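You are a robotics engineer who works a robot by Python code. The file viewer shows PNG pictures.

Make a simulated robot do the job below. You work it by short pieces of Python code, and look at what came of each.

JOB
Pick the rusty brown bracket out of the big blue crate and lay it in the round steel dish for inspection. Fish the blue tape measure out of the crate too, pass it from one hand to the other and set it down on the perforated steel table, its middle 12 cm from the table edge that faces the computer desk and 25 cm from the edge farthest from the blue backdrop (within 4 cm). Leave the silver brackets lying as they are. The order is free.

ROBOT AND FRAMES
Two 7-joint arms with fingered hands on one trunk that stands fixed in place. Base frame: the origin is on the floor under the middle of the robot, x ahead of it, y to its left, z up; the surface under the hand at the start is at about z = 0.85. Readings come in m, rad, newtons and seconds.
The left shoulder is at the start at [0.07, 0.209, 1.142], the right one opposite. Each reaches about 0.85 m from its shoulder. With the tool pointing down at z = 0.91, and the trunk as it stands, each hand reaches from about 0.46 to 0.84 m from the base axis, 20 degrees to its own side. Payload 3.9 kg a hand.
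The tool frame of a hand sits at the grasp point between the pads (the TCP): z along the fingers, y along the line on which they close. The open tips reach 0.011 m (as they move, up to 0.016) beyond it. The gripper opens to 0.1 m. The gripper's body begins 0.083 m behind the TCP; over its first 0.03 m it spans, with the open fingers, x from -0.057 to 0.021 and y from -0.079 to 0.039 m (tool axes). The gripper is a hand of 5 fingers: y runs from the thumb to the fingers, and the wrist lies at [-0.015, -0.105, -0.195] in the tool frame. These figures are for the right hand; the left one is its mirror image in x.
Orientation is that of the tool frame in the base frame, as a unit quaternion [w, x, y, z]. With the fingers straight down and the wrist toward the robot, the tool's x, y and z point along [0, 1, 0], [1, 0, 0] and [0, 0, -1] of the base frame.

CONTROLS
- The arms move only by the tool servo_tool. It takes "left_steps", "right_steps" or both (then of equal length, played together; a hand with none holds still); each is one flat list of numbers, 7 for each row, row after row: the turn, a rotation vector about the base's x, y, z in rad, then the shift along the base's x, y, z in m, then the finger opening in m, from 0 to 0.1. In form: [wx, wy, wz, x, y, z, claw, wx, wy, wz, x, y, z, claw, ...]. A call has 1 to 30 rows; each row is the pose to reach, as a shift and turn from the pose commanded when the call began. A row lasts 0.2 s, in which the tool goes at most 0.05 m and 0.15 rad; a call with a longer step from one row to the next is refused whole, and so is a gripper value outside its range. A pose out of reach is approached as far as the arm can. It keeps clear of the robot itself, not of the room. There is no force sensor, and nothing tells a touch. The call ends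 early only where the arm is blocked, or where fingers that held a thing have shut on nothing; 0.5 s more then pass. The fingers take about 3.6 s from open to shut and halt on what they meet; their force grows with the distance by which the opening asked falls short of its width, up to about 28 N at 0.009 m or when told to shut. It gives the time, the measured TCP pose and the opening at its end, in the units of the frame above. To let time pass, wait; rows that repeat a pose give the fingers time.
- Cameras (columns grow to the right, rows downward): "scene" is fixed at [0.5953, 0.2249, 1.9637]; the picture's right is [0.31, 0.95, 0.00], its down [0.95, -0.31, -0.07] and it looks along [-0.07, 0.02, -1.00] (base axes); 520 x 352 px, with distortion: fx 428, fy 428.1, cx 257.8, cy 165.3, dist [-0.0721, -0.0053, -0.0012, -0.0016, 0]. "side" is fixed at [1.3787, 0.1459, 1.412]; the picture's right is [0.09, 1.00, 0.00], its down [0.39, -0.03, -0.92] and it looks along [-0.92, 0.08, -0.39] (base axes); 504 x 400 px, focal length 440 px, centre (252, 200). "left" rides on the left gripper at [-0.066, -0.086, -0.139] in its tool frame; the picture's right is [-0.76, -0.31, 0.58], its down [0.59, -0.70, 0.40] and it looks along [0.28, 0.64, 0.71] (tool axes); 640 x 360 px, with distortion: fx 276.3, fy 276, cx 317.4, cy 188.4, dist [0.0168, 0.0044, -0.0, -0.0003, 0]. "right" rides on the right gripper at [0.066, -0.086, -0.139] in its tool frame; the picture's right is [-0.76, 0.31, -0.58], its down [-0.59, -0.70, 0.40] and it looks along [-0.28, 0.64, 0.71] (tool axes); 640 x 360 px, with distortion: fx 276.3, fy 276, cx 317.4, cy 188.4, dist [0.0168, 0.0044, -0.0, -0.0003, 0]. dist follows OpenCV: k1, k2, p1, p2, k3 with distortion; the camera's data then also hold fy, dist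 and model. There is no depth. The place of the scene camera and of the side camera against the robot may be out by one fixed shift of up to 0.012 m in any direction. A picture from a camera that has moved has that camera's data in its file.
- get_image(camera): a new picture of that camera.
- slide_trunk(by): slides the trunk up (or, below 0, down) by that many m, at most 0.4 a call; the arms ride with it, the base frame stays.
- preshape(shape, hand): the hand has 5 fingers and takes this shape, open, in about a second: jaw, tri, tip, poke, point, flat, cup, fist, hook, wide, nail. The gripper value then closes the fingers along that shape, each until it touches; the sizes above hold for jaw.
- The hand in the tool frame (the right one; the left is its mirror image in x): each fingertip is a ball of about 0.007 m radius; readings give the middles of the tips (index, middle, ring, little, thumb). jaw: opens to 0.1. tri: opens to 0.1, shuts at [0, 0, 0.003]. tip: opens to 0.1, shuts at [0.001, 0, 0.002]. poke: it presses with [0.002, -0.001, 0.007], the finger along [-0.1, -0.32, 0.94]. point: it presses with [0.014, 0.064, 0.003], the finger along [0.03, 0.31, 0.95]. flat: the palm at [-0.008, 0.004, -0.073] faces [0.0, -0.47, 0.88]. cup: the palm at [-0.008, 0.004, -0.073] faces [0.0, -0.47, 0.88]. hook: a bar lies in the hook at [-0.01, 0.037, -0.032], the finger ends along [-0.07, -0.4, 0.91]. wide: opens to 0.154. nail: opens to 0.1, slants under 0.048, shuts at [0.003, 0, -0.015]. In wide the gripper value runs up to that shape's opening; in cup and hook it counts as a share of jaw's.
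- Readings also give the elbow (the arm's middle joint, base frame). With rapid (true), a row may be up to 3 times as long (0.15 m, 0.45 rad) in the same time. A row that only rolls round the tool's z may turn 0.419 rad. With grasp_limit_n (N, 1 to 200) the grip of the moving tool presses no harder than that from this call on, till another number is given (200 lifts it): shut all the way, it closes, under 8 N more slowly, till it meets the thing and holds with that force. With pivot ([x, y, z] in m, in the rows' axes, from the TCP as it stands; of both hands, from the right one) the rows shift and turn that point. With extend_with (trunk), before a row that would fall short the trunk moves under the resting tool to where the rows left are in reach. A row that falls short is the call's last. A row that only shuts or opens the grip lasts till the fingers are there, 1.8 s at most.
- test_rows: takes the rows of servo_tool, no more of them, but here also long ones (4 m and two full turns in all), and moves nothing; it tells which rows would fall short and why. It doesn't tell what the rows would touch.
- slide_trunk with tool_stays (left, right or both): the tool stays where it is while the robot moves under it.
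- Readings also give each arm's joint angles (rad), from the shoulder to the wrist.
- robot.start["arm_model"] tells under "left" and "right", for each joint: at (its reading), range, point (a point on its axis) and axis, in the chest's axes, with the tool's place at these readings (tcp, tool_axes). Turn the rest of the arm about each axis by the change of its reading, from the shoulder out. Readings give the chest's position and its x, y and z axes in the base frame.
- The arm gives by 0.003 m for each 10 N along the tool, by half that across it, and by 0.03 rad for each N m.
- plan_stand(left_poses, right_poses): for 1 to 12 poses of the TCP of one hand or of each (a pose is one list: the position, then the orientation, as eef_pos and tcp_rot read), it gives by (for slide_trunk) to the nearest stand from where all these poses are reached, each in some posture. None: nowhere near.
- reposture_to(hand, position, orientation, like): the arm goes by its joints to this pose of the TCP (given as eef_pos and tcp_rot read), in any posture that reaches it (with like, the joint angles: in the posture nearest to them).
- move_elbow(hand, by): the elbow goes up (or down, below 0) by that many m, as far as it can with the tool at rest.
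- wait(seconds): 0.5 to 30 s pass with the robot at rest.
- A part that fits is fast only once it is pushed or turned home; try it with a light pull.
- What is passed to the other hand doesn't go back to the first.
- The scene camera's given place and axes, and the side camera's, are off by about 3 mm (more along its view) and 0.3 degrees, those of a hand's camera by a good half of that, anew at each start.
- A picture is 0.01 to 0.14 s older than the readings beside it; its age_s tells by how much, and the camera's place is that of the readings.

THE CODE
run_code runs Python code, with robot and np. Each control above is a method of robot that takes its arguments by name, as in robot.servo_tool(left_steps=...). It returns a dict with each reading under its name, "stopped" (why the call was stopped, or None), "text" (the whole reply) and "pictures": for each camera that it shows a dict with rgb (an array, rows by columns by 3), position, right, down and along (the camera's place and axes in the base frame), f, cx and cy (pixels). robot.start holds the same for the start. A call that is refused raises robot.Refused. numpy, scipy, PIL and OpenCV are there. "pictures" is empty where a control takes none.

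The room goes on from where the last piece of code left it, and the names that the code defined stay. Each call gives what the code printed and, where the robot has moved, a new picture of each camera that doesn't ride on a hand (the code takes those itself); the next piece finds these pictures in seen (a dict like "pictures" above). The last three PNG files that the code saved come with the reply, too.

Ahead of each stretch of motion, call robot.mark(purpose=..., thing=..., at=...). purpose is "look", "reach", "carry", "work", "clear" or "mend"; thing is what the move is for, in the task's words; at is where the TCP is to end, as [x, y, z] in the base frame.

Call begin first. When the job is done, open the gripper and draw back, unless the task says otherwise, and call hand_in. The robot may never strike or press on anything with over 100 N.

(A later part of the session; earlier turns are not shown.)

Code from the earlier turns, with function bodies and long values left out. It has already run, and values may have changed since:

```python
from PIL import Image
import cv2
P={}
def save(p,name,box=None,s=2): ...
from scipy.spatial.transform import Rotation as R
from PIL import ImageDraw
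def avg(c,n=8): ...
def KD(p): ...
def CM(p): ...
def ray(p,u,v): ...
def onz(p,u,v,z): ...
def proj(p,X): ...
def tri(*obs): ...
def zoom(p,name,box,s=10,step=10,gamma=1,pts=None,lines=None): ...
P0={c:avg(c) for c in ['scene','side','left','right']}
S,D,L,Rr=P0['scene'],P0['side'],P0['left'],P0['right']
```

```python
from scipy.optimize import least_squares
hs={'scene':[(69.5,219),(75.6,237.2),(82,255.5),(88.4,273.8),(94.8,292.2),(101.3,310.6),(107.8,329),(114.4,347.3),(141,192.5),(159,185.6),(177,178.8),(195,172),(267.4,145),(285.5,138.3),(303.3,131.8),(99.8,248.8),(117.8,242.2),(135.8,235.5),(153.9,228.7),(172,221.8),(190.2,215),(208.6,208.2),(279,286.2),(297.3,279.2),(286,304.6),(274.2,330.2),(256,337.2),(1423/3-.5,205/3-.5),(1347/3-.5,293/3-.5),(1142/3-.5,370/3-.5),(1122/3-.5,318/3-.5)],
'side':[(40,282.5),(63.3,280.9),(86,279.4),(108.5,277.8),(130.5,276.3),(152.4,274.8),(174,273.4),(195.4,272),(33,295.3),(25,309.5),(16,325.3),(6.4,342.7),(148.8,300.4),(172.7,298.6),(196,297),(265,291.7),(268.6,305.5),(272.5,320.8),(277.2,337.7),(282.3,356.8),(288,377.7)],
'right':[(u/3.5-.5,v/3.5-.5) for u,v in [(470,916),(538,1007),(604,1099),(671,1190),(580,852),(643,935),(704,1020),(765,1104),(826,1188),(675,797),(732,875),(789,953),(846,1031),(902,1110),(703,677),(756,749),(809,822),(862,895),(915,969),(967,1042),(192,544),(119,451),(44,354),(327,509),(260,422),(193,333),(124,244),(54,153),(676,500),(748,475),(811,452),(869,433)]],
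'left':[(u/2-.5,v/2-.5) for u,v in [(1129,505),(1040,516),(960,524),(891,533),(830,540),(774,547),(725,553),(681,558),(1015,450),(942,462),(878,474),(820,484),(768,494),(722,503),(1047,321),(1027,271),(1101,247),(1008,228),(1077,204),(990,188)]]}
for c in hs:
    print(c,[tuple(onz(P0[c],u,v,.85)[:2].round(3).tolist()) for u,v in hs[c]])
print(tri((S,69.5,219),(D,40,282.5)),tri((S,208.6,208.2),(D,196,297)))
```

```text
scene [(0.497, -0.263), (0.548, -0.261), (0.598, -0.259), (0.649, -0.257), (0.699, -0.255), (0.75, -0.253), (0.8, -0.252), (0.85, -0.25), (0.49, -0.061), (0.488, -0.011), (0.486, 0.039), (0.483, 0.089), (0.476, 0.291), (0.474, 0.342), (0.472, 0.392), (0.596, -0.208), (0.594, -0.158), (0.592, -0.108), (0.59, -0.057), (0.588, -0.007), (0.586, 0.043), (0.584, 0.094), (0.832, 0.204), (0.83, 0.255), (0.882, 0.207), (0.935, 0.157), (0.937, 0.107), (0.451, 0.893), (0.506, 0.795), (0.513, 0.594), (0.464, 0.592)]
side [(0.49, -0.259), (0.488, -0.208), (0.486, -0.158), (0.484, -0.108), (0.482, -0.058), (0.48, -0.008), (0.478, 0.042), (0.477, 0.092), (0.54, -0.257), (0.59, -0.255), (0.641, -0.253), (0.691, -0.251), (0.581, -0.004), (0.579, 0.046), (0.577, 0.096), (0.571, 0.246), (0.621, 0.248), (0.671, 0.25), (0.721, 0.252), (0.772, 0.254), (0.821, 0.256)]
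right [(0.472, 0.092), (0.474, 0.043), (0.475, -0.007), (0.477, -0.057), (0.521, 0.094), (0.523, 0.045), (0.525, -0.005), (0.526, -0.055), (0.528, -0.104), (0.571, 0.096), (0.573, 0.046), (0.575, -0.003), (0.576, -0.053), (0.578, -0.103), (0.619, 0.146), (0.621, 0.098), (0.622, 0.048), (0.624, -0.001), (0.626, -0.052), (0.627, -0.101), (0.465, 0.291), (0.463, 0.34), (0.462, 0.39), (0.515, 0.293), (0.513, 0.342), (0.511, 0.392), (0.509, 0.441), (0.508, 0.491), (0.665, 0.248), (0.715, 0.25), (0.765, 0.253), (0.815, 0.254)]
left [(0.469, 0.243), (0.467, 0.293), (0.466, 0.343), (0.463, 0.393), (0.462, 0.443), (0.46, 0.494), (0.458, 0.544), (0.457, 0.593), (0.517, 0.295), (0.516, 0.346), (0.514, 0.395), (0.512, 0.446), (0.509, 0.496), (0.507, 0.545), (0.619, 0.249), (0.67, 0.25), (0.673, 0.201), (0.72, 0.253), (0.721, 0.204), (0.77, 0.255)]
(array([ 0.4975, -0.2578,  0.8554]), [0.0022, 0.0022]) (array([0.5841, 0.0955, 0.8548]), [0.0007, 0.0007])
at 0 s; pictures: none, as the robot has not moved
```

```python
th=np.radians(2.2)
def grid(g,i,j):
    c,s=np.cos(g[3]),np.sin(g[3]); return np.array([g[0]+.05*(i*c-j*s),g[1]+.05*(i*s+j*c),g[2]])
g0=[.487,-.258,.85,th]
idx={}
for c in hs:
    idx[c]=[]
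    for u,v in hs[c]:
        d=onz(P0[c],u,v,.85)-g0[:3]
        idx[c].append((round((d[0]*np.cos(th)+d[1]*np.sin(th))/.05),round((-d[0]*np.sin(th)+d[1]*np.cos(th))/.05)))
cams=['scene','side','left','right']
def adj(p,dp,dr):
    q=dict(p); M=R.from_rotvec(dr).as_matrix()@CM(p); q['position']=p['position']+dp; q['right'],q['down'],q['along']=M.T; return q
free=[{'scene':(369.8,233.5),'side':(386,265.7),'left':(368.5,89.7)},{'scene':(389.8,216.8),'side':(413.3,264),'left':(342.5,113.7)},
{'scene':(172.4,311.7),'side':(96.2,349.3),'right':(1142/3.5-.5,808/3.5-.5)},
{'scene':(255.2,284.7),'side':(225.5,330),'right':(967/3.5-.5,512/3.5-.5),'left':(1133/2-.5,50/2-.5)},
{'scene':(301.3,218.2),'right':(757/3.5-.5,39/3.5-.5),'left':(901/2-.5,53/2-.5),'side':(896/3-.5,574/3-.5)}]
X0=np.concatenate([tri(*[(P0[c],*uv) for c,uv in f.items()])[0] for f in free])
def mk(x):
    return {c:adj(P0[c],x[7+6*k:10+6*k]+(x[4:7] if k<2 else 0),x[10+6*k:13+6*k]) for k,c in enumerate(cams)}
def res(x):
    C=mk(x); r=[]
    for k,c in enumerate(cams):
        r+=list(((proj(C[c],np.array([grid(x[:4],*ij) for ij in idx[c]]))-hs[c])/.4).ravel())
        s=1 if k<2 else .55
        r+=list(x[7+6*k:10+6*k]/(.0025*s))+list(x[10+6*k:13+6*k]/(.004*s))
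    r+=list(x[4:7]/.007)
    for n,f in enumerate(free):
        for c,uv in f.items(): r+=list((proj(C[c],x[31+3*n:34+3*n])[0]-uv)/.5)
    return np.array(r)
sol=least_squares(res,np.concatenate([g0,np.zeros(27),X0]),x_scale=.01,loss='soft_l1')
x=sol.x; np.set_printoptions(suppress=True,precision=4,linewidth=150)
print(x[:4],x[4:7],x[7:31].reshape(4,6),x[31:].reshape(-1,3),np.abs(sol.fun).max(),sol.fun.std())
C=mk(x); G=x[:4].copy(); XC=x.copy()
S,D,L,Rr=[C[c] for c in cams]
def fix(c,p):
    k=cams.index(c)
    if k<2: return adj(p,XC[7+6*k:10+6*k]+XC[4:7],XC[10+6*k:13+6*k])
    T=CM(p)@CM(P0[c]).T
    return adj(p,T@XC[7+6*k:10+6*k],T@XC[10+6*k:13+6*k])
def look(c,n=6): return fix(c,avg(c,n))
print('corner',onz(S,57.6,213.5,G[2]),onz(D,32,277.5,G[2]),grid(G,-.5,-.5))
print('near-right',tri((S,361,217),(D,373,252),(L,374,106.5)))
print('near-left',tri((S,369,214.5),(D,383.5,252),(L,363.5,108.5)))
print('far-right',tri((S,370.5,252),(D,388,280.5),(L,373.5,73)))
print('far-left',tri((S,378.5,250),(D,399.5,280.3),(L,364,76)))
print('dish bottom',onz(S,233.2,180.5,G[2]+.003))
zoom(S,'a.png',(260,60,520,352),5,20,gamma=.75)
zoom(D,'b.png',(250,130,504,400),5,20,gamma=.75)
zoom(Rr,'c.png',(310,70,370,130),14,10)
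```

```text
[ 0.4854 -0.2564  0.8484  0.0368] [-0.0065 -0.0007 -0.0047] [[-0.001   0.0002 -0.0044  0.0026  0.0036 -0.0031]
 [ 0.0003 -0.0003  0.0022  0.0008 -0.0003 -0.002 ]
 [-0.0004  0.0004 -0.0011 -0.0013  0.0035 -0.0007]
 [ 0.0006 -0.0004  0.0016  0.0011  0.0004  0.003 ]] [[ 0.7406  0.435   1.01  ]
 [ 0.7223  0.4933  0.9995]
 [ 0.7835 -0.0572  0.9043]
 [ 0.7805  0.1546  0.9256]
 [ 0.6513  0.2936  1.1185]] 2.338388844423207 0.491470588701044
corner [ 0.4617 -0.2824  0.8484] [ 0.4626 -0.2824  0.8484] [ 0.4614 -0.2823  0.8484]
near-right (array([0.6978, 0.4274, 1.0117]), [0.0022, 0.0014, 0.0018])
near-left (array([0.6999, 0.4457, 1.0131]), [0.001, 0.0006, 0.0004])
far-right (array([0.7799, 0.4242, 1.0062]), [0.0004, 0.0007, 0.0007])
far-left (array([0.782 , 0.4425, 1.0074]), [0.0003, 0.0006, 0.0008])
dish bottom [0.5248 0.1802 0.8514]
at 0 s; pictures: a.png, b.png, c.png
```

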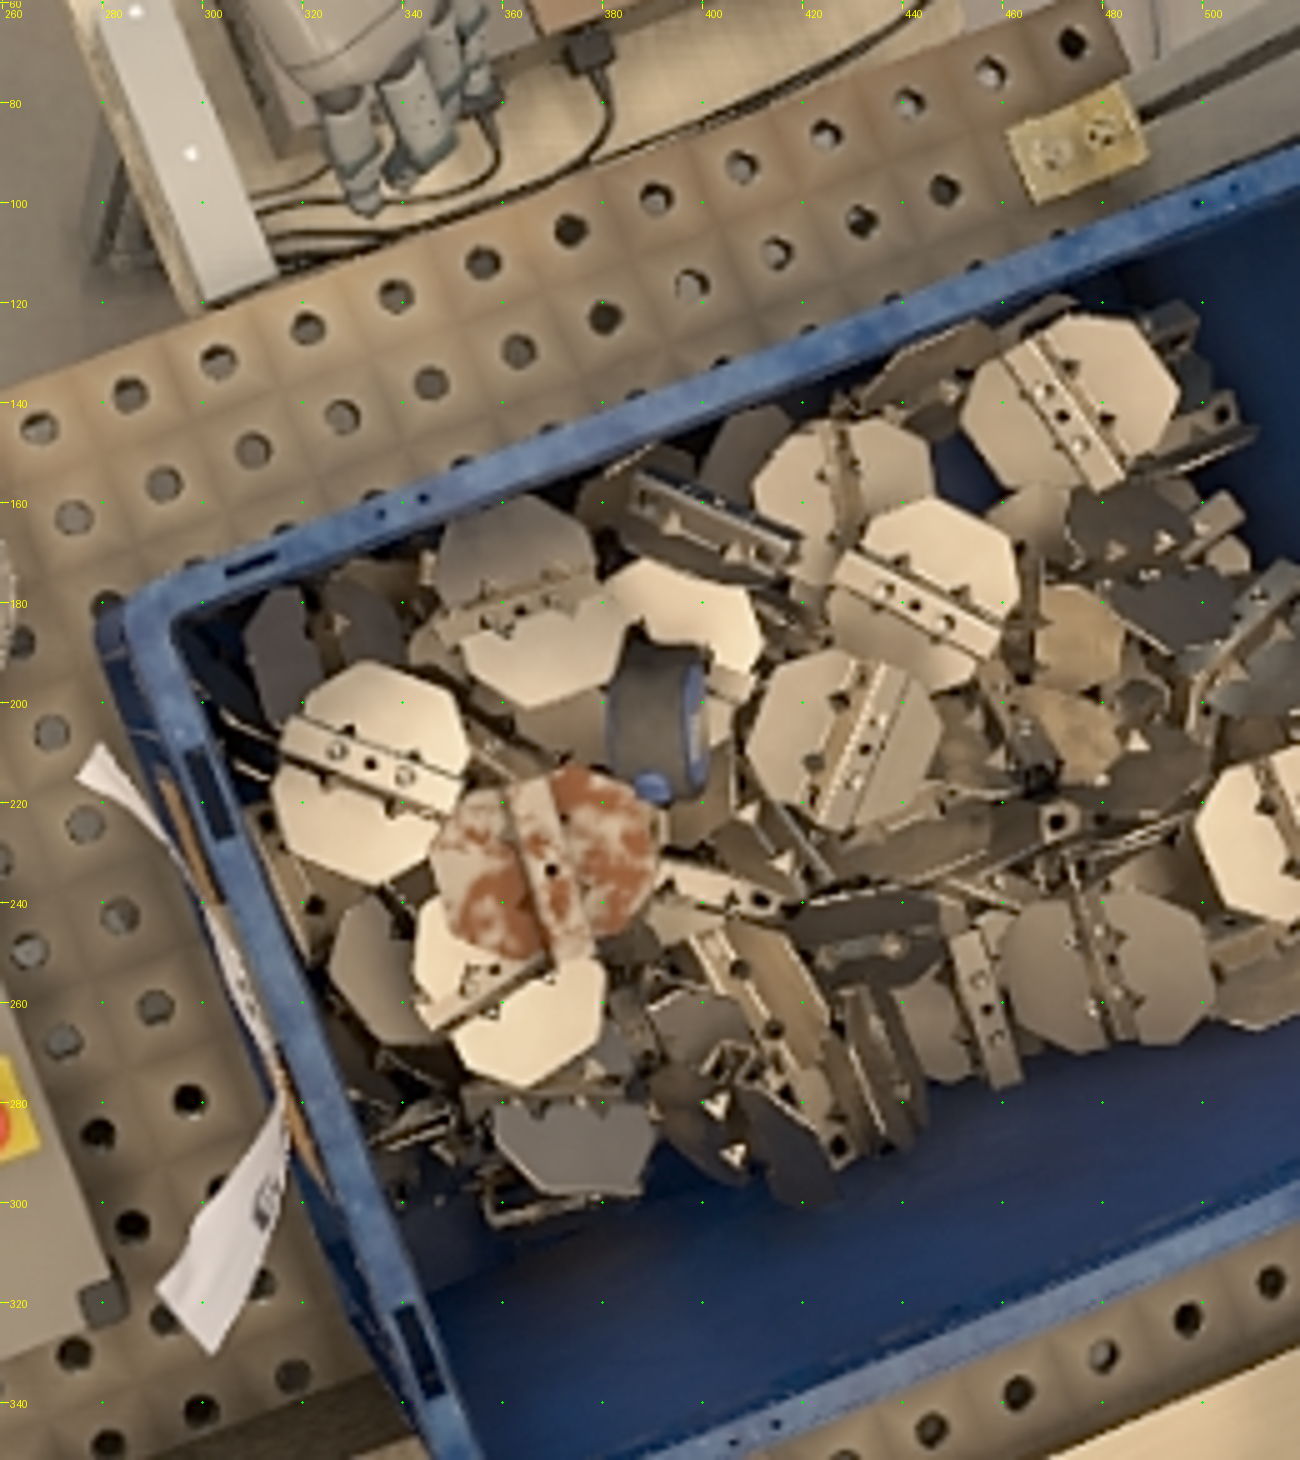

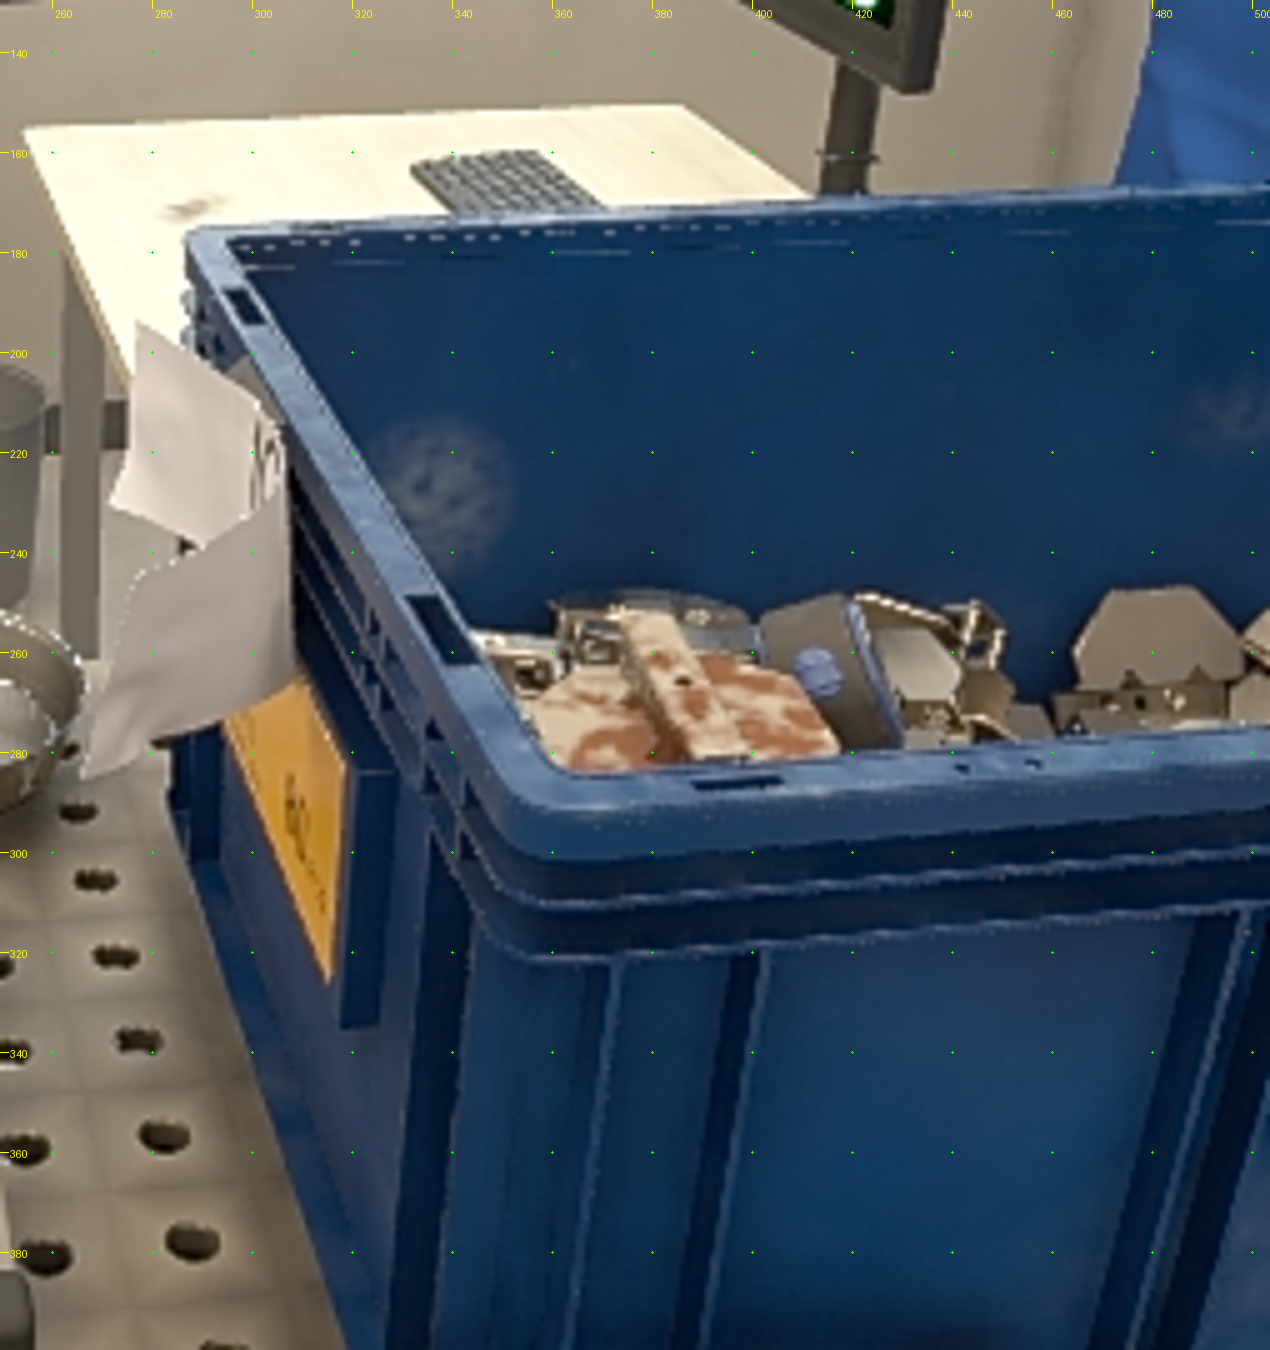

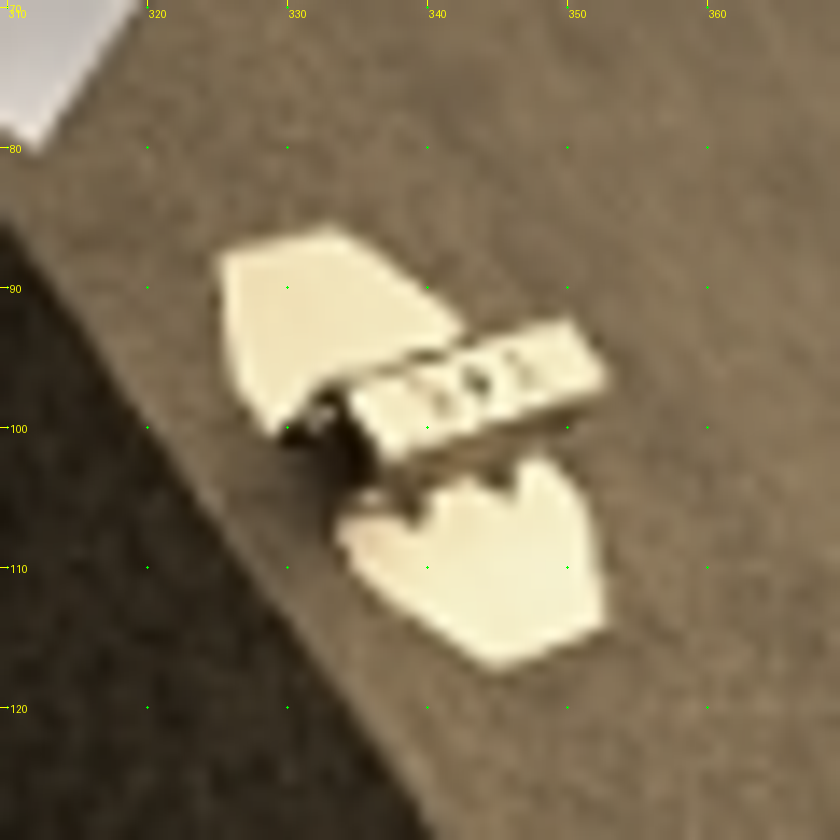

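```python
print('wing R spot',tri((S,355,226.5),(D,367.5,269),(L,385.5,101)))
print('wing R light',tri((S,356,243),(D,370.5,280),(L,387,84)))
print('wing L spot',tri((S,386.5,228.3),(D,410,273),(L,351,104)))
print('wing L corner',tri((S,386.5,217.5),(D,408.5,264.5),(L,347.5,114.5)))
print('wing R corner',tri((S,345.3,229),(D,355.5,270),(L,400.5,98)))
print('wing R corner far',tri((S,350,246),(L,398,81.5)))
for n,uv in dict(inner_nr=(294,184),outer_nr=(282.5,177),inner_n2=(500,104),outer_n2=(500,95.5),inner_r2=(356,350),outer_r2=(345.5,350),inner_f=(400,346.5),inner_f2=(515,293)).items(): print(n,onz(S,*uv,1.119))
print('paper',tri((S,279.5,208.5),(D,276.5,193.5)),tri((S,275,215),(D,271.5,230)),tri((S,291,317.5),(D,265.5,285.5)),tri((S,302,330),(D,276.5,244.5)))
# dish rim fit
rim={'scene':[(202,181),(262.3,180),(232,149.8),(233,210.2)],'side':[(199.8,267.5),(266.6,266),(233,250.3),(233,285)],'right':[(78,191),(193.3,193),(135,148.5),(137,236.7)]}
def rr(q): return [np.linalg.norm(onz(C[c],u,v,q[2])[:2]-q[:2])-q[3] for c in rim for u,v in rim[c]]
s=least_squares(rr,[.525,.18,.88,.075]);print('rim',s.x,s.fun)
print('bottom',onz(S,208.6,180,.852),onz(S,258,180,.852))
print('silver holes',tri((S,333.6,212.2),(D,343,256.5)),tri((S,472,142.7),(D,500,270)))
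print('box',tri((S,148.3,275.3),(D,91,314.5)),tri((S,249.3,237.6),(D,235,303)),tri((S,161.5,290.5),(D,101.5,314)))
c,s_=np.cos(G[3]),np.sin(G[3]); TGT=grid(G,-.5+.12/.05,-.5+.25/.05); print('target',TGT)
zoom(S,'a.png',(370,175,420,235),20,5,gamma=.6)
zoom(D,'b.png',(390,240,445,285),20,5,gamma=.6)
```

```text
wing R spot (array([0.7178, 0.4127, 0.9906]), [0.0003, 0.001, 0.0008])
wing R light (array([0.7537, 0.4048, 0.9916]), [0.0021, 0.0004, 0.0024])
wing L spot (array([0.7439, 0.4786, 0.9945]), [0.0007, 0.0004, 0.0006])
wing L corner (array([0.7203, 0.4858, 0.9966]), [0.0011, 0.0007, 0.0009])
wing R corner (array([0.7157, 0.3901, 0.9872]), [0.0013, 0.0011, 0.0018])
wing R corner far (array([0.7567, 0.3894, 0.9841]), [0.0004, 0.0004])
inner_nr [0.5843 0.3014 1.119 ]
outer_nr [0.5642 0.2845 1.119 ]
inner_n2 [0.5654 0.7546 1.119 ]
outer_n2 [0.549  0.7612 1.119 ]
inner_r2 [0.9272 0.3126 1.119 ]
outer_r2 [0.9204 0.2933 1.119 ]
inner_f [0.95   0.3963 1.119 ]
inner_f2 [0.9322 0.6514 1.119 ]
paper (array([0.621 , 0.2595, 1.1023]), [0.0004, 0.0004]) (array([0.6339, 0.2493, 1.0333]), [0.0, 0.0]) (array([0.8453, 0.2125, 1.0528]), [0.0001, 0.0001]) (array([0.8546, 0.2256, 1.1236]), [0.0003, 0.0003])
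rim [0.525  0.18   0.8908 0.0745] [ 0.0008  0.0002  0.0009  0.0004 -0.0005  0.0003 -0.0015 -0.0015 -0.0002  0.0006  0.0002  0.0003]
bottom [0.5035 0.1205 0.852 ] [0.5439 0.2413 0.852 ]
silver holes (array([0.6725, 0.3786, 0.9914]), [0.0013, 0.0013]) (array([0.6225, 0.7592, 0.9148]), [0.0173, 0.0173])
box (array([ 0.6825, -0.0892,  0.8987]), [0.001, 0.001]) (array([0.6728, 0.1759, 0.9001]), [0.0003, 0.0003]) (array([ 0.7234, -0.0593,  0.9292]), [0.0009, 0.0009])
target [ 0.5721 -0.0281  0.8484]
at 0 s; pictures: a.png, b.png
```

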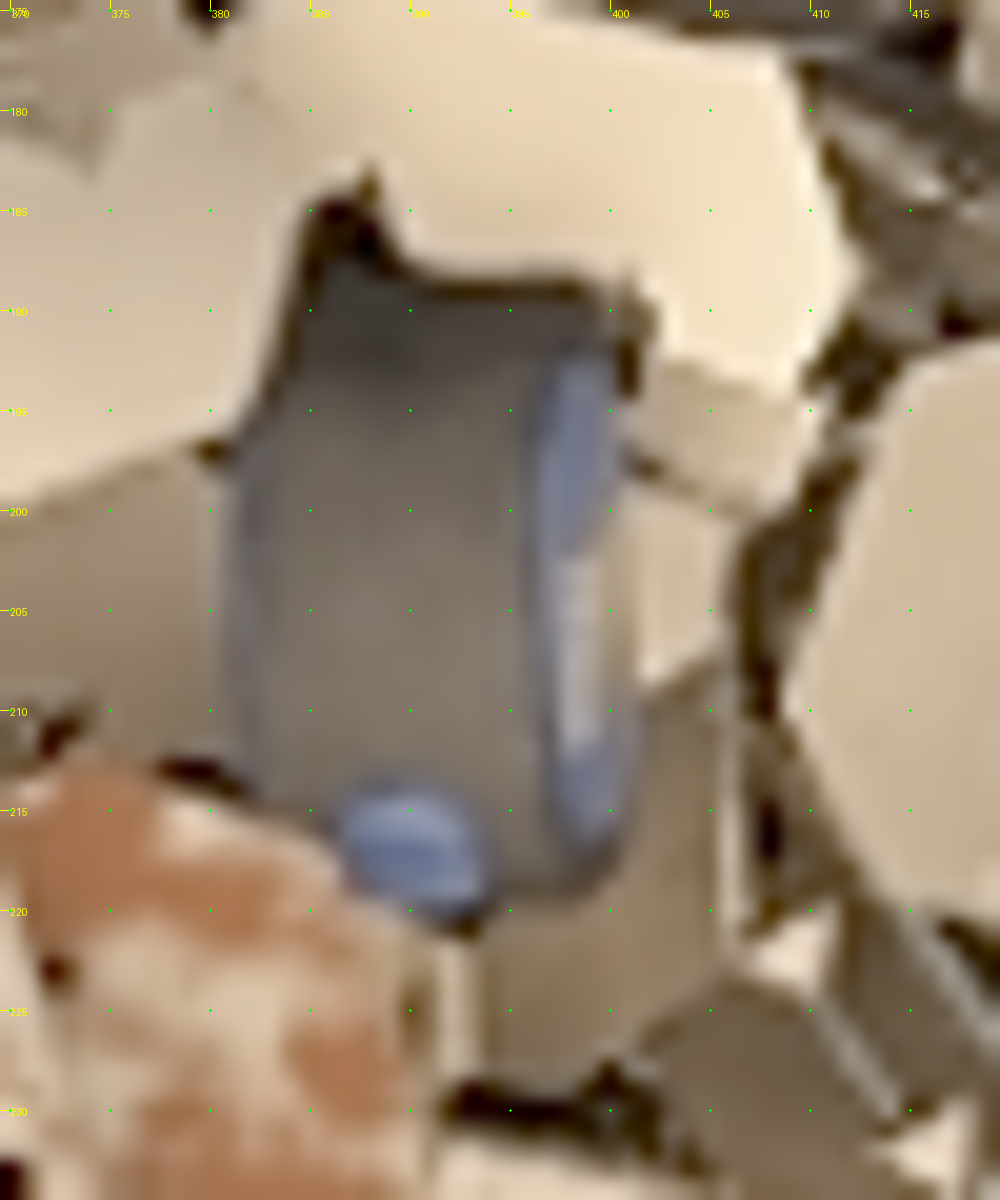

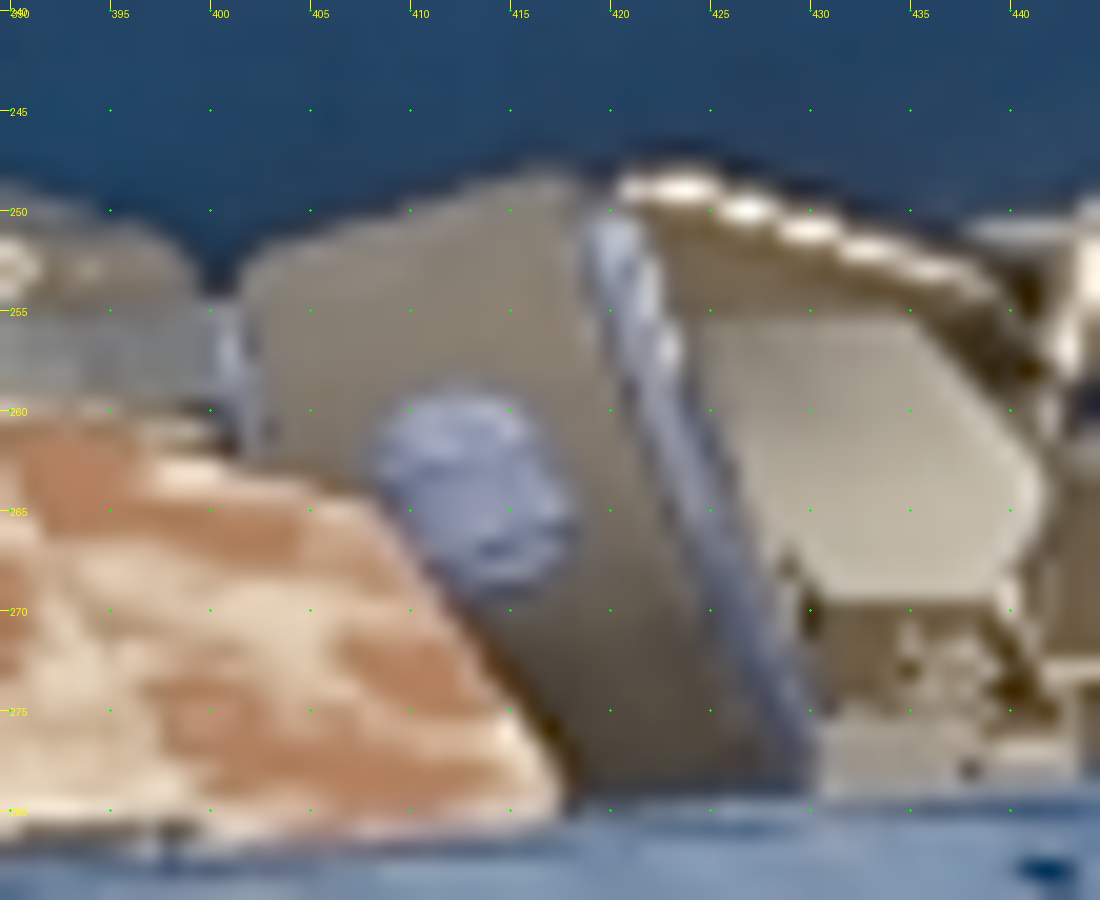

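```python
AM=robot.start['arm_model']; ST=dict(robot.start)
def fk(h,q,chest):
    m=AM[h]; Rm=np.eye(3); t=np.zeros(3); pts=[]; axs=[]
    for i in range(7):
        p=np.array(m['point'][i]); a=np.array(m['axis'][i]); a/=np.linalg.norm(a)
        pts.append(Rm@p+t); axs.append(Rm@a)
        Ri=R.from_rotvec(a*(q[i]-m['at'][i])).as_matrix()
        t=Rm@(p-Ri@p)+t; Rm=Rm@Ri
    return Rm@np.array(m['tcp'])+t+chest, Rm@np.array(m['tool_axes']).T, np.array(pts)+chest, np.array(axs)
def Q2M(q): return R.from_quat([q[1],q[2],q[3],q[0]]).as_matrix()
def M2Q(M): q=R.from_matrix(M).as_quat(); return [float(q[3]),*map(float,q[:3])]
def ik(h,p,M,q0,chest,w=.002):
    lo,hi=np.array(AM[h]['range']).T
    def f(q):
        a,B,_,_=fk(h,q,chest); return np.r_[a-p,.2*R.from_matrix(B@M.T).as_rotvec(),w*(q-q0)]
    s=least_squares(f,np.clip(q0,lo+1e-3,hi-1e-3),bounds=(lo,hi)); return s.x,np.linalg.norm(s.fun[:6])
def frame(y,z):
    y=np.array(y,float);y/=np.linalg.norm(y);z=np.array(z,float);z-=y*(z@y);z/=np.linalg.norm(z);return np.array([np.cross(y,z),y,z]).T
ch=np.array(ST['chest position'])
lines=[]
for h in ['left','right']:
    a,B,pts,axs=fk(h,ST[h+'_joint angles'],ch); print(a,pts); lines.append(list(pts)+[a])
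    q=np.array(ST[h+'_joint angles'])
    for e in [.035,.3,.5,.7,.9]:
        q[3]=e; pts=fk(h,q,ch)[2]; print(e,np.linalg.norm(pts[5]-pts[1]))
zoom(D,'b.png',(0,0,400,200),4,20,lines=lines)
zoom(S,'a.png',(0,0,400,250),4,20,lines=lines)
pL=np.array(ST['left_eef_pos']);ML=Q2M(ST['left_tcp_rot'])
for t in [10,13,16,20,25]:
    M=frame([.04,1,.06],[np.sin(np.radians(t)),0,-np.cos(np.radians(t))]); p=np.array([.74,.435,1.003])
    print(t,ik('left',p,M,np.array(ST['left_joint angles']),ch+[0,0,.05]), p+M@[.015,-.105,-.195])
    print(robot.test_rows(left_steps=[*R.from_matrix(M@ML.T).as_rotvec(),*(p-pL),.05])['text'])
```

```text
[0.4083 0.3908 1.2039] [[0.0702 0.1405 1.1414]
 [0.0702 0.2097 1.1414]
 [0.0708 0.2961 1.145 ]
 [0.0926 0.4965 1.1749]
 [0.1674 0.4708 1.254 ]
 [0.3065 0.3607 1.3989]
 [0.3366 0.3745 1.355 ]]
0.035 0.6258918457183369
0.3 0.6268461066606881
0.5 0.6203274294423211
0.7 0.6076495899485925
0.9 0.5889417675933261
[0.4877 0.0006 1.2225] [[ 0.0702 -0.1385  1.1414]
 [ 0.0702 -0.2078  1.1414]
 [ 0.1487 -0.2425  1.1508]
 [ 0.3389 -0.3028  1.1929]
 [ 0.3768 -0.23    1.2689]
 [ 0.3982 -0.0569  1.4173]
 [ 0.4284 -0.0431  1.3735]]
0.035 0.6258582511968487
0.3 0.6268143488027966
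0.5 0.6202974114936716
0.7 0.6076215964353978
0.9 0.5889160615321328
10 (array([ 1.6937,  0.318 ,  0.8113,  0.3521, -1.126 , -1.52  ,  2.125 ]), np.float64(0.0005279133466514235)) [0.6867 0.3209 1.1858]
every row is in reach
left fingertips at the last pose, as now bent (base frame): [[0.748, 0.49, 1.007], [0.732, 0.493, 1.001], [0.715, 0.494, 1.002], [0.696, 0.489, 1.019], [0.738, 0.377, 0.997]]
13 (array([ 1.7669,  0.4132,  0.8219,  0.5679, -1.2214, -1.4772,  2.2465]), np.float64(0.00018342347122842745)) [0.6769 0.3215 1.183 ]
every row is in reach
left fingertips at the last pose, as now bent (base frame): [[0.748, 0.49, 1.008], [0.732, 0.493, 1.0], [0.715, 0.494, 1.0], [0.695, 0.489, 1.017], [0.738, 0.377, 0.997]]
16 (array([ 1.8085,  0.4766,  0.8273,  0.7023, -1.2993, -1.4373,  2.333 ]), np.float64(0.00011617238118128373)) [0.6672 0.322  1.1797]
every row is in reach
left fingertips at the last pose, as now bent (base frame): [[0.748, 0.49, 1.008], [0.733, 0.493, 1.0], [0.715, 0.495, 0.999], [0.695, 0.489, 1.014], [0.738, 0.377, 0.997]]
20 (array([ 1.8453,  0.5447,  0.8339,  0.8374, -1.3983, -1.389 ,  2.4326]), np.float64(7.908383663386104e-05)) [0.6547 0.3229 1.1745]
every row is in reach
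left fingertips at the last pose, as now bent (base frame): [[0.748, 0.49, 1.008], [0.733, 0.493, 0.999], [0.716, 0.495, 0.997], [0.694, 0.49, 1.011], [0.738, 0.377, 0.997]]
25 (array([ 1.8732,  0.6169,  0.8442,  0.9693, -1.5223, -1.3368,  2.5478]), np.float64(6.128806915041924e-05)) [0.6395 0.3239 1.1668]
every row is in reach
left fingertips at the last pose, as now bent (base frame): [[0.747, 0.49, 1.009], [0.734, 0.493, 0.998], [0.717, 0.495, 0.995], [0.694, 0.49, 1.007], [0.738, 0.377, 0.997]]
at 0 s; pictures: scene, side, b.png, a.png
```

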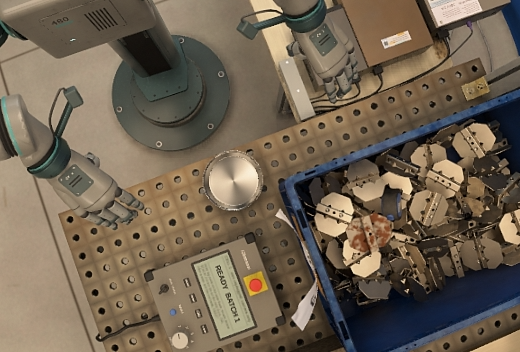

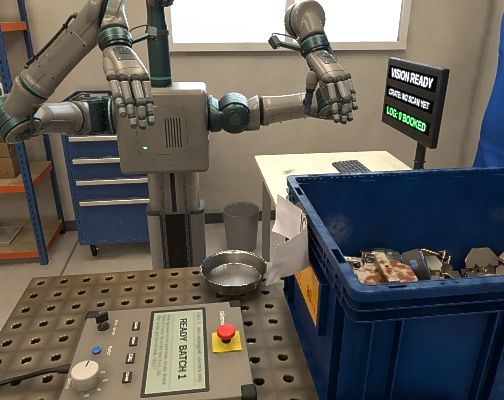

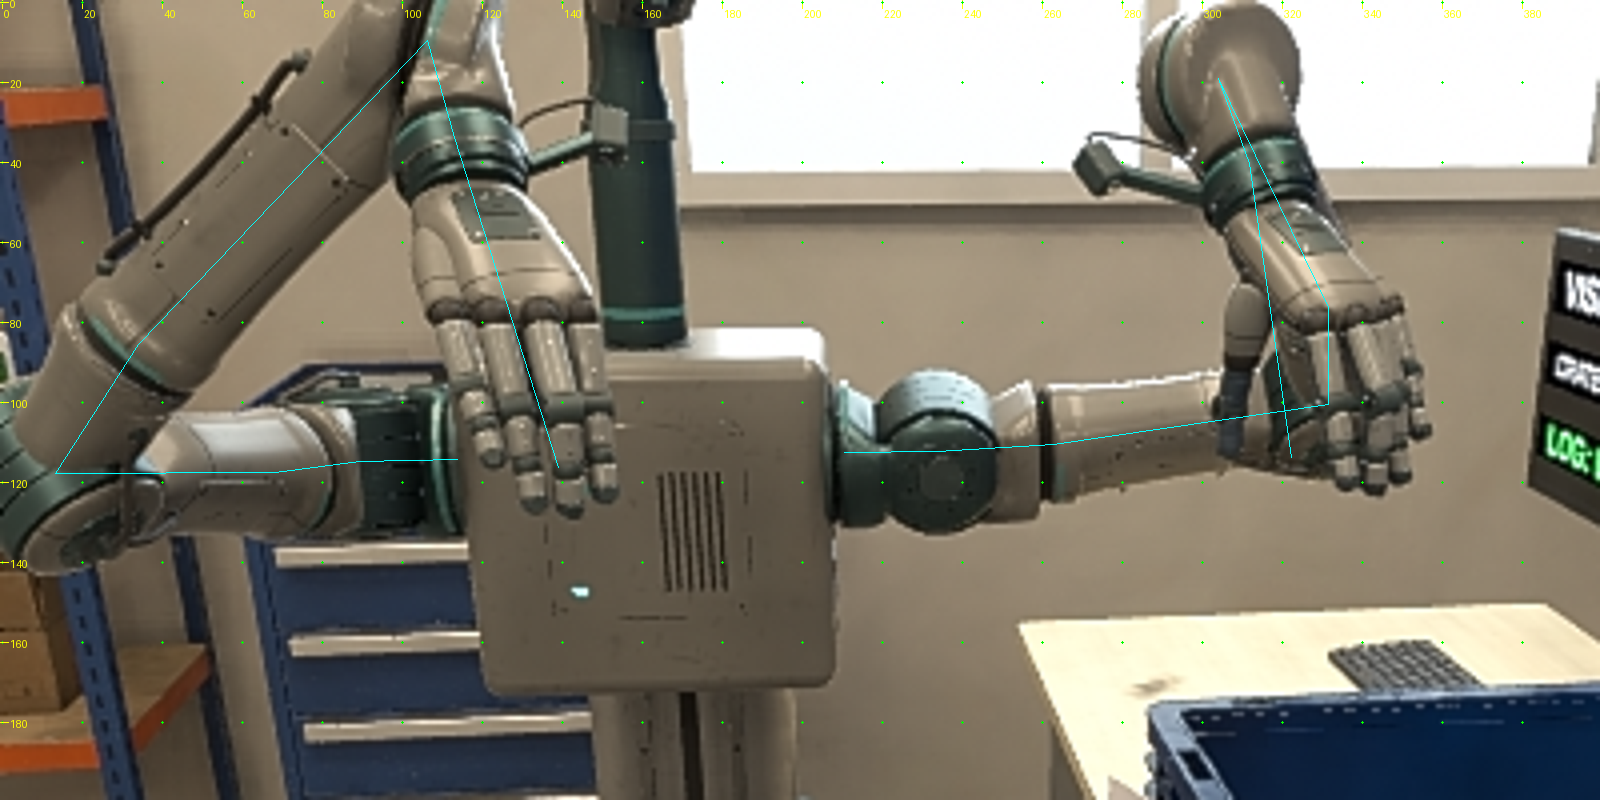

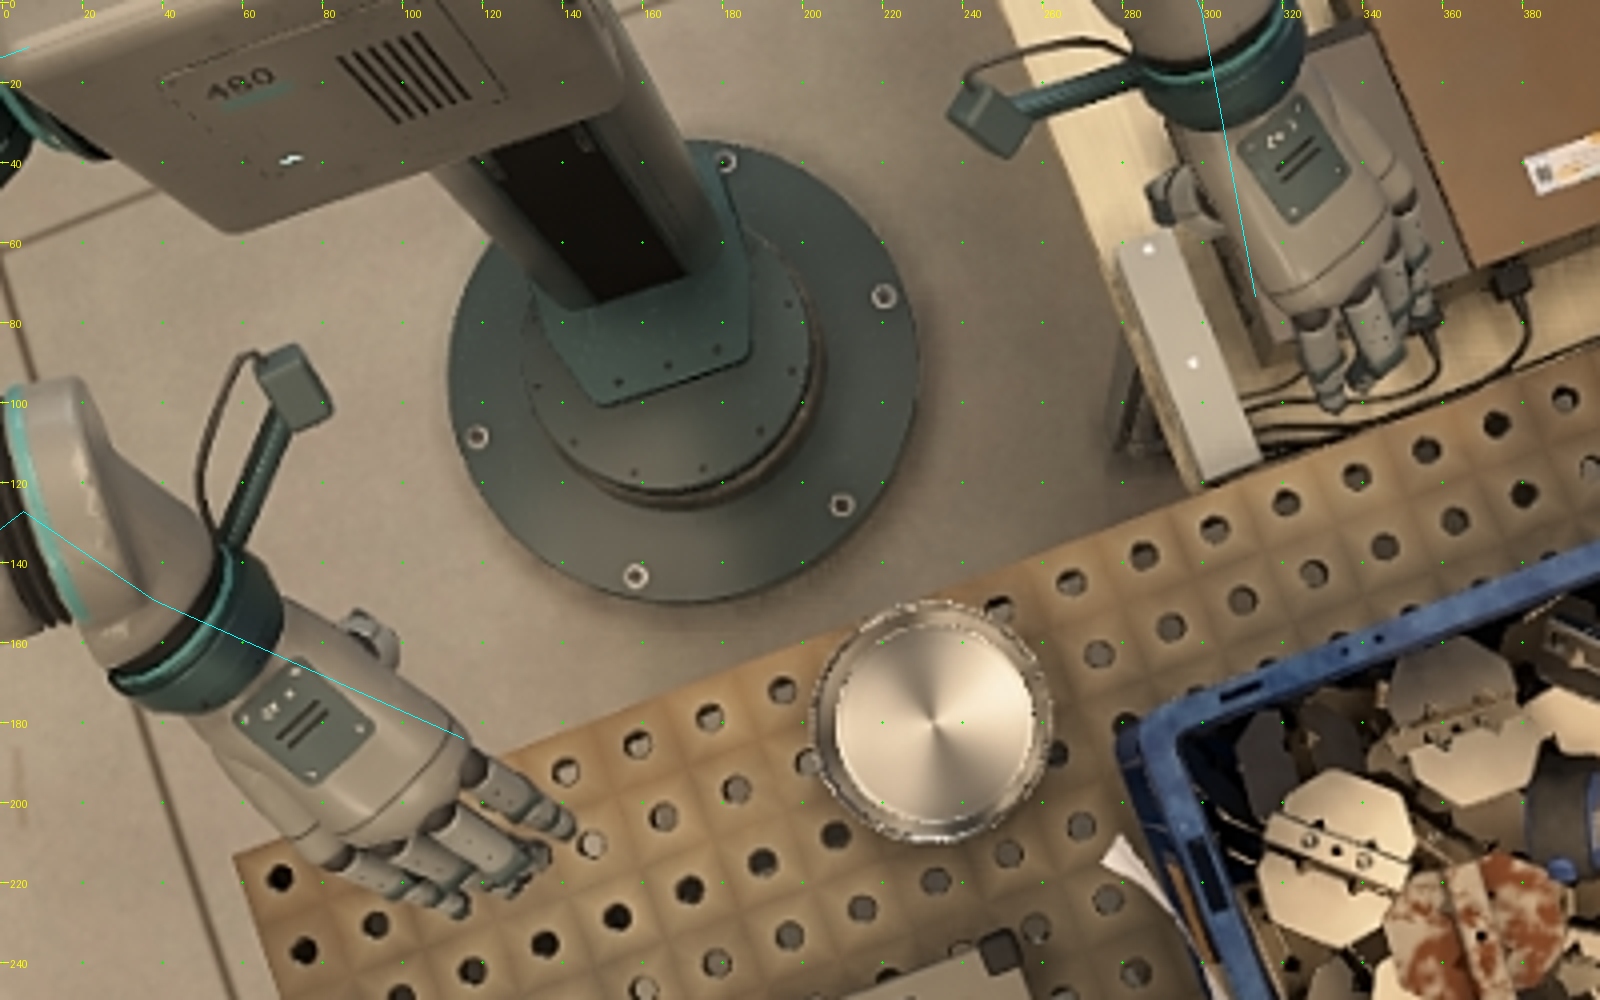

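```python
from scipy.interpolate import PchipInterpolator
def upd(r,show=True):
    global ST
    ST.update({k:v for k,v in r.items() if k!='pictures'})
    if show: print(r['stopped'],'\n',r['text'])
    return r
def pose(h): return np.array(ST[h+'_eef_pos']),Q2M(ST[h+'_tcp_rot'])
OP={'left':.1,'right':.1}
def path(h,wps,v=.04,w=.12,n=None,start=None):
    p0,M0=pose(h) if start is None else start[:2]
    K=[np.r_[0,0,0,0,0,0,OP[h] if start is None else start[2]]]+[np.r_[R.from_matrix(M@M0.T).as_rotvec(),np.array(p)-p0,o] for p,M,o in wps]
    K=np.array(K); d=[max(np.linalg.norm(b[3:6]-a[3:6])/v,(R.from_rotvec(b[:3])*R.from_rotvec(a[:3]).inv()).magnitude()/w,.3) for a,b in zip(K,K[1:])]
    s=np.r_[0,np.cumsum(d)]; f=PchipInterpolator(s,K)
    n=n or int(np.ceil(s[-1]+2))
    vel=np.minimum(1,np.minimum(np.arange(1,n+1),np.arange(n,0,-1))/3.)
    rows=f(np.cumsum(vel)/vel.sum()*s[-1]); rows[:,6]=np.clip(rows[:,6],0,K[:,6].max())
    return rows,[(p0+r[3:6],R.from_rotvec(r[:3]).as_matrix()@M0,r[6]) for r in rows]
def go(left=None,right=None,show=True,**kw):
    a={}
    for h,r in(('left',left),('right',right)):
        if r is not None: a[h+'_steps']=[float(x) for x in np.ravel(r)]
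    r=upd(robot.servo_tool(**a,**kw),show)
    for k in a: OP[k[:-6]]=a[k][-1]
    return r
def hand_spheres(h,o):
    s=1 if h=='right' else -1; g=o/2+.007; A=[]
    for x,zt in[(.006,.002),(-.011,.004),(-.028,0),(-.044,-.016)]:
        for t in np.linspace(0,1,7): A.append([x,g*(1-t)+.025*t+.012*np.sin(np.pi*t),zt*(1-t)-.072*t,.008+.004*t])
    for t in np.linspace(0,1,9): A.append([.004*t,-g*(1-t)-.04*t-.008*np.sin(np.pi*t),.003-.1*t,.008+.012*t])
    for x in(.003,-.018,-.04):
        for t in np.linspace(0,1,4): A.append([x,.02-.06*t,-.08-.035*t,.019+.004*t])
    A+=[[-.015,-.06,-.135,.035],[-.015,-.08,-.162,.036],[-.015,-.105,-.195,.046],[.069,-.091,-.146,.02],[.04,-.08,-.143,.01]]
    A=np.array(A);A[:,0]*=s;return A
def spheres(h,p,M,o,q=None,chest=None):
    A=hand_spheres(h,o);A[:,:3]=A[:,:3]@M.T+p
    if q is not None:
        pts=fk(h,q,chest)[2]
        B=[np.r_[pts[4]*(1-t)+pts[5]*t,.04] for t in np.linspace(0,1,10)]+[np.r_[pts[3],.055]]+[np.r_[pts[2]*(1-t)+pts[3]*t,.045] for t in np.linspace(0,1,6)]
        A=np.vstack([A,B])
    return A
def boxd(X,lo,hi,org=np.zeros(3),yaw=0):
    X=(X-org)@R.from_rotvec([0,0,yaw]).as_matrix(); d=np.maximum(lo-X,X-hi); return np.linalg.norm(np.maximum(d,0),axis=1)+np.minimum(d.max(1),0)
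co=np.array([.565,.281,0]);cy=.036
OB={'near':([0,0,.85],[.02,.6,1.119],co,cy),'rightwall':([0,0,.85],[.4,.02,1.119],co,cy),'far':([.38,0,.85],[.4,.6,1.119],co,cy),'paper':([.05,-.04,1.03],[.29,0,1.124],co,cy),'box':([0,0,.85],[.26,.29,.93],np.array([.67,-.1,0]),cy),'table':([0,0,.7],[.8,1.2,.8484],np.array([.4614,-.2823,0]),cy)}
def check(h,poses,q=None,v=True):
    q=np.array(ST[h+'_joint angles']) if q is None else q; ch=np.array(ST['chest position']); out=[]
    for p,M,o in poses:
        q,e=ik(h,p,M,q,ch); A=spheres(h,p,M,o,q,ch); out.append(A)
        ds={k:(boxd(A[:,:3],np.array(b[0]),np.array(b[1]),*b[2:])-A[:,3]) for k,b in OB.items()}
        k=min(ds,key=lambda k:ds[k].min())
        if v: print(p.round(3),q.round(2),'err %.4f'%e,k,'%.3f'%ds[k].min(),ds[k].argmin(),'elb',fk(h,q,ch)[2][3].round(2))
    return q,out
def lean(y,t): t=np.radians(t); y=np.array(y,float); f=np.cross(y,[0,0,1]);f/=np.linalg.norm(f); return frame(y,f*np.sin(t)+np.array([0,0,-np.cos(t)]))
MB=lean([.04,1,.055],13)
PRE=np.array([.735,.435,1.05])
robot.mark(purpose='reach',thing='rusty brown bracket',at=[.74,.435,1.005])
upd(robot.slide_trunk(by=.05),False)
upd(robot.preshape(shape='tri',hand='left'))
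rows,ps=path('left',[([.57,.42,1.22],lean([.5,.87,.02],7),.07),([.685,.44,1.155],lean([.1,1,.045],12),.05),(PRE,MB,.046)])
check('left',ps); print(robot.test_rows(left_steps=rows.ravel().tolist())['text'])
```

```text
None 
 clock: 2.1
left_eef_pos: [0.4087, 0.3895, 1.2545]
left_tcp_rot: [0.0, 0.54, 0.842, 0.001]
left_opening: 0.0995
left_shape: tri
left_fingertips: [[-0.0081, 0.055, 0.0004], [0.0088, 0.0571, 0.0045], [0.0238, -0.0154, -0.0357], [0.035, -0.0137, -0.042], [0.0004, -0.0577, 0.0027]]
left_joint angles: [2.96, 1.531, 1.0, 2.039, -0.78, -2.382, 1.702]
left_elbow: [0.0917, 0.4943, 1.2268]
right_eef_pos: [0.4876, -0.0004, 1.2715]
right_tcp_rot: [0.001, 0.541, 0.841, -0.001]
right_opening: 0.0999
right_shape: jaw
right_fingertips: [[0.0063, 0.055, -0.0003], [-0.0112, 0.0562, 0.0036], [-0.0269, 0.0568, 0.0007], [-0.0433, 0.0528, -0.0209], [-0.0001, -0.0581, 0.0025]]
right_joint angles: [1.688, 0.414, 2.264, 1.723, 0.408, 2.351, 3.009]
right_elbow: [0.3381, -0.3039, 1.2427]
trunk travel left (down, up): [-0.833, 0.007]
chest position: [-0.0009, -0.0007, 1.1912]
chest axes: [[1.0, 0.0, 0.0001], [0.0, 1.0, 0.0], [-0.0001, 0.0, 1.0]]
[0.418 0.391 1.254] [ 2.94  1.5   0.99  2.01 -0.82 -2.34  1.71] err 0.0000 near 0.152 0 elb [0.09 0.49 1.23]
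[0.438 0.395 1.253] [ 2.9   1.44  0.97  1.96 -0.89 -2.27  1.73] err 0.0000 near 0.143 0 elb [0.1  0.49 1.25]
[0.468 0.401 1.248] [ 2.84  1.36  0.95  1.88 -0.97 -2.18  1.79] err 0.0000 near 0.128 0 elb [0.11 0.48 1.27]
[0.498 0.407 1.241] [ 2.77  1.28  0.92  1.8  -1.04 -2.09  1.85] err 0.0000 near 0.115 7 elb [0.12 0.48 1.28]
[0.528 0.412 1.233] [ 2.69  1.18  0.9   1.71 -1.1  -2.01  1.92] err 0.0000 near 0.102 7 elb [0.14 0.47 1.3 ]
[0.559 0.418 1.224] [ 2.61  1.09  0.89  1.61 -1.14 -1.95  2.  ] err 0.0000 near 0.092 7 elb [0.16 0.45 1.32]
[0.59  0.424 1.213] [ 2.52  0.98  0.87  1.48 -1.16 -1.89  2.08] err 0.0000 near 0.082 28 elb [0.19 0.43 1.33]
[0.625 0.431 1.197] [ 2.41  0.85  0.86  1.31 -1.17 -1.84  2.18] err 0.0000 near 0.073 14 elb [0.22 0.41 1.33]
[0.658 0.437 1.178] [ 2.29  0.73  0.85  1.13 -1.16 -1.8   2.25] err 0.0000 near 0.071 21 elb [0.25 0.38 1.33]
[0.685 0.44  1.156] [ 2.18  0.63  0.85  0.96 -1.16 -1.76  2.27] err 0.0000 near 0.070 21 elb [0.28 0.36 1.31]
[0.705 0.44  1.127] [ 2.07  0.56  0.85  0.83 -1.17 -1.7   2.26] err 0.0000 near 0.076 21 elb [0.3  0.34 1.3 ]
[0.722 0.438 1.091] [ 1.96  0.5   0.85  0.71 -1.19 -1.63  2.25] err 0.0000 rightwall 0.075 32 elb [0.32 0.33 1.27]
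[0.731 0.436 1.064] [ 1.89  0.46  0.85  0.64 -1.2  -1.58  2.24] err 0.0000 rightwall 0.061 49 elb [0.33 0.32 1.26]
[0.735 0.435 1.05 ] [ 1.85  0.44  0.85  0.6  -1.2  -1.56  2.23] err 0.0000 rightwall 0.050 49 elb [0.33 0.31 1.25]
every row is in reach
left fingertips at the last pose, as now bent (base frame): [[0.745, 0.49, 1.055], [0.729, 0.493, 1.047], [0.702, 0.419, 1.079], [0.69, 0.421, 1.082], [0.733, 0.378, 1.044]]
at 2 s; pictures: scene, side
```

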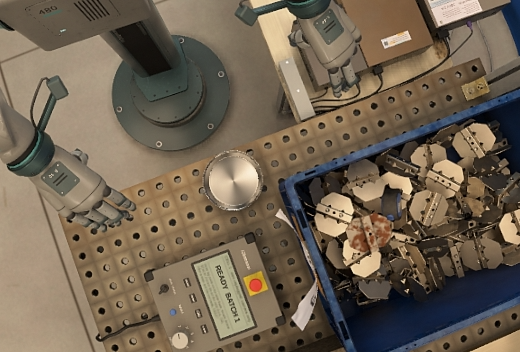

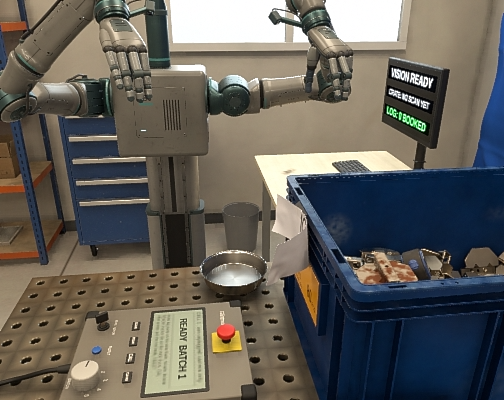

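```python
MB=lean([.04,1,.055],10.5)
PRE=np.array([.733,.434,1.045])
rows,ps=path('left',[([.57,.42,1.215],lean([.5,.87,.02],6),.07),([.68,.437,1.145],lean([.1,1,.045],10),.05),(PRE,MB,.046)])
t=robot.test_rows(left_steps=rows.ravel().tolist())['text'];print(t)
assert t.startswith('every')
go(left=rows)
L1=look('left');D1=look('side');S1=look('scene')
chan=np.array([[.6985,.4272,1.012],[.6999,.4457,1.0131],[.782,.4425,1.0074],[.7799,.4242,1.0062],[.6985,.4272,1.012]])
def tips(h): p,M=pose(h); return np.array(ST[h+'_fingertips'])@M.T+p
print(tips('left'))
zoom(L1,'a.png',(0,0,640,360),2.4,40,lines=[chan],pts=tips('left'))
zoom(D1,'b.png',(250,80,504,300),5,20,lines=[chan],pts=tips('left'))
```

```text
every row is in reach
left fingertips at the last pose, as now bent (base frame): [[0.743, 0.489, 1.049], [0.727, 0.492, 1.042], [0.702, 0.418, 1.075], [0.69, 0.42, 1.079], [0.731, 0.377, 1.039]]
None 
 clock: 5.4
left_eef_pos: [0.7341, 0.4352, 1.0452]
left_tcp_rot: [0.092, 0.026, 0.995, 0.024]
left_opening: 0.0461
left_shape: tri
left_fingertips: [[-0.0094, 0.0294, 0.0038], [0.0094, 0.0287, 0.003], [0.0245, -0.0169, -0.0404], [0.0333, -0.0157, -0.0487], [0.0004, -0.0305, 0.0032]]
left_joint angles: [1.801, 0.419, 0.935, 0.529, -1.229, -1.614, 2.192]
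left_elbow: [0.3422, 0.3038, 1.2367]
right_eef_pos: [0.4879, -0.0003, 1.2715]
right_tcp_rot: [0.001, 0.541, 0.841, -0.001]
right_opening: 0.0999
right_shape: jaw
right_fingertips: [[0.0063, 0.055, -0.0003], [-0.0112, 0.0562, 0.0036], [-0.0269, 0.0568, 0.0007], [-0.0433, 0.0528, -0.0209], [-0.0001, -0.0581, 0.0025]]
right_joint angles: [1.691, 0.414, 2.264, 1.719, 0.408, 2.351, 3.007]
right_elbow: [0.3381, -0.3039, 1.2427]
left joints allow a turn about the tool's z of: [2.094, 0.0]
trunk travel left (down, up): [-0.833, 0.007]
chest position: [0.0007, -0.0008, 1.191]
chest axes: [[1.0, 0.0, -0.0001], [0.0, 1.0, 0.0], [0.0001, 0.0, 1.0]]
[[0.7454 0.4642 1.0447]
 [0.7268 0.4645 1.0421]
 [0.7018 0.418  1.0795]
 [0.6917 0.4193 1.0861]
 [0.7329 0.4049 1.0404]]
at 5 s; pictures: scene, side, a.png, b.png
```

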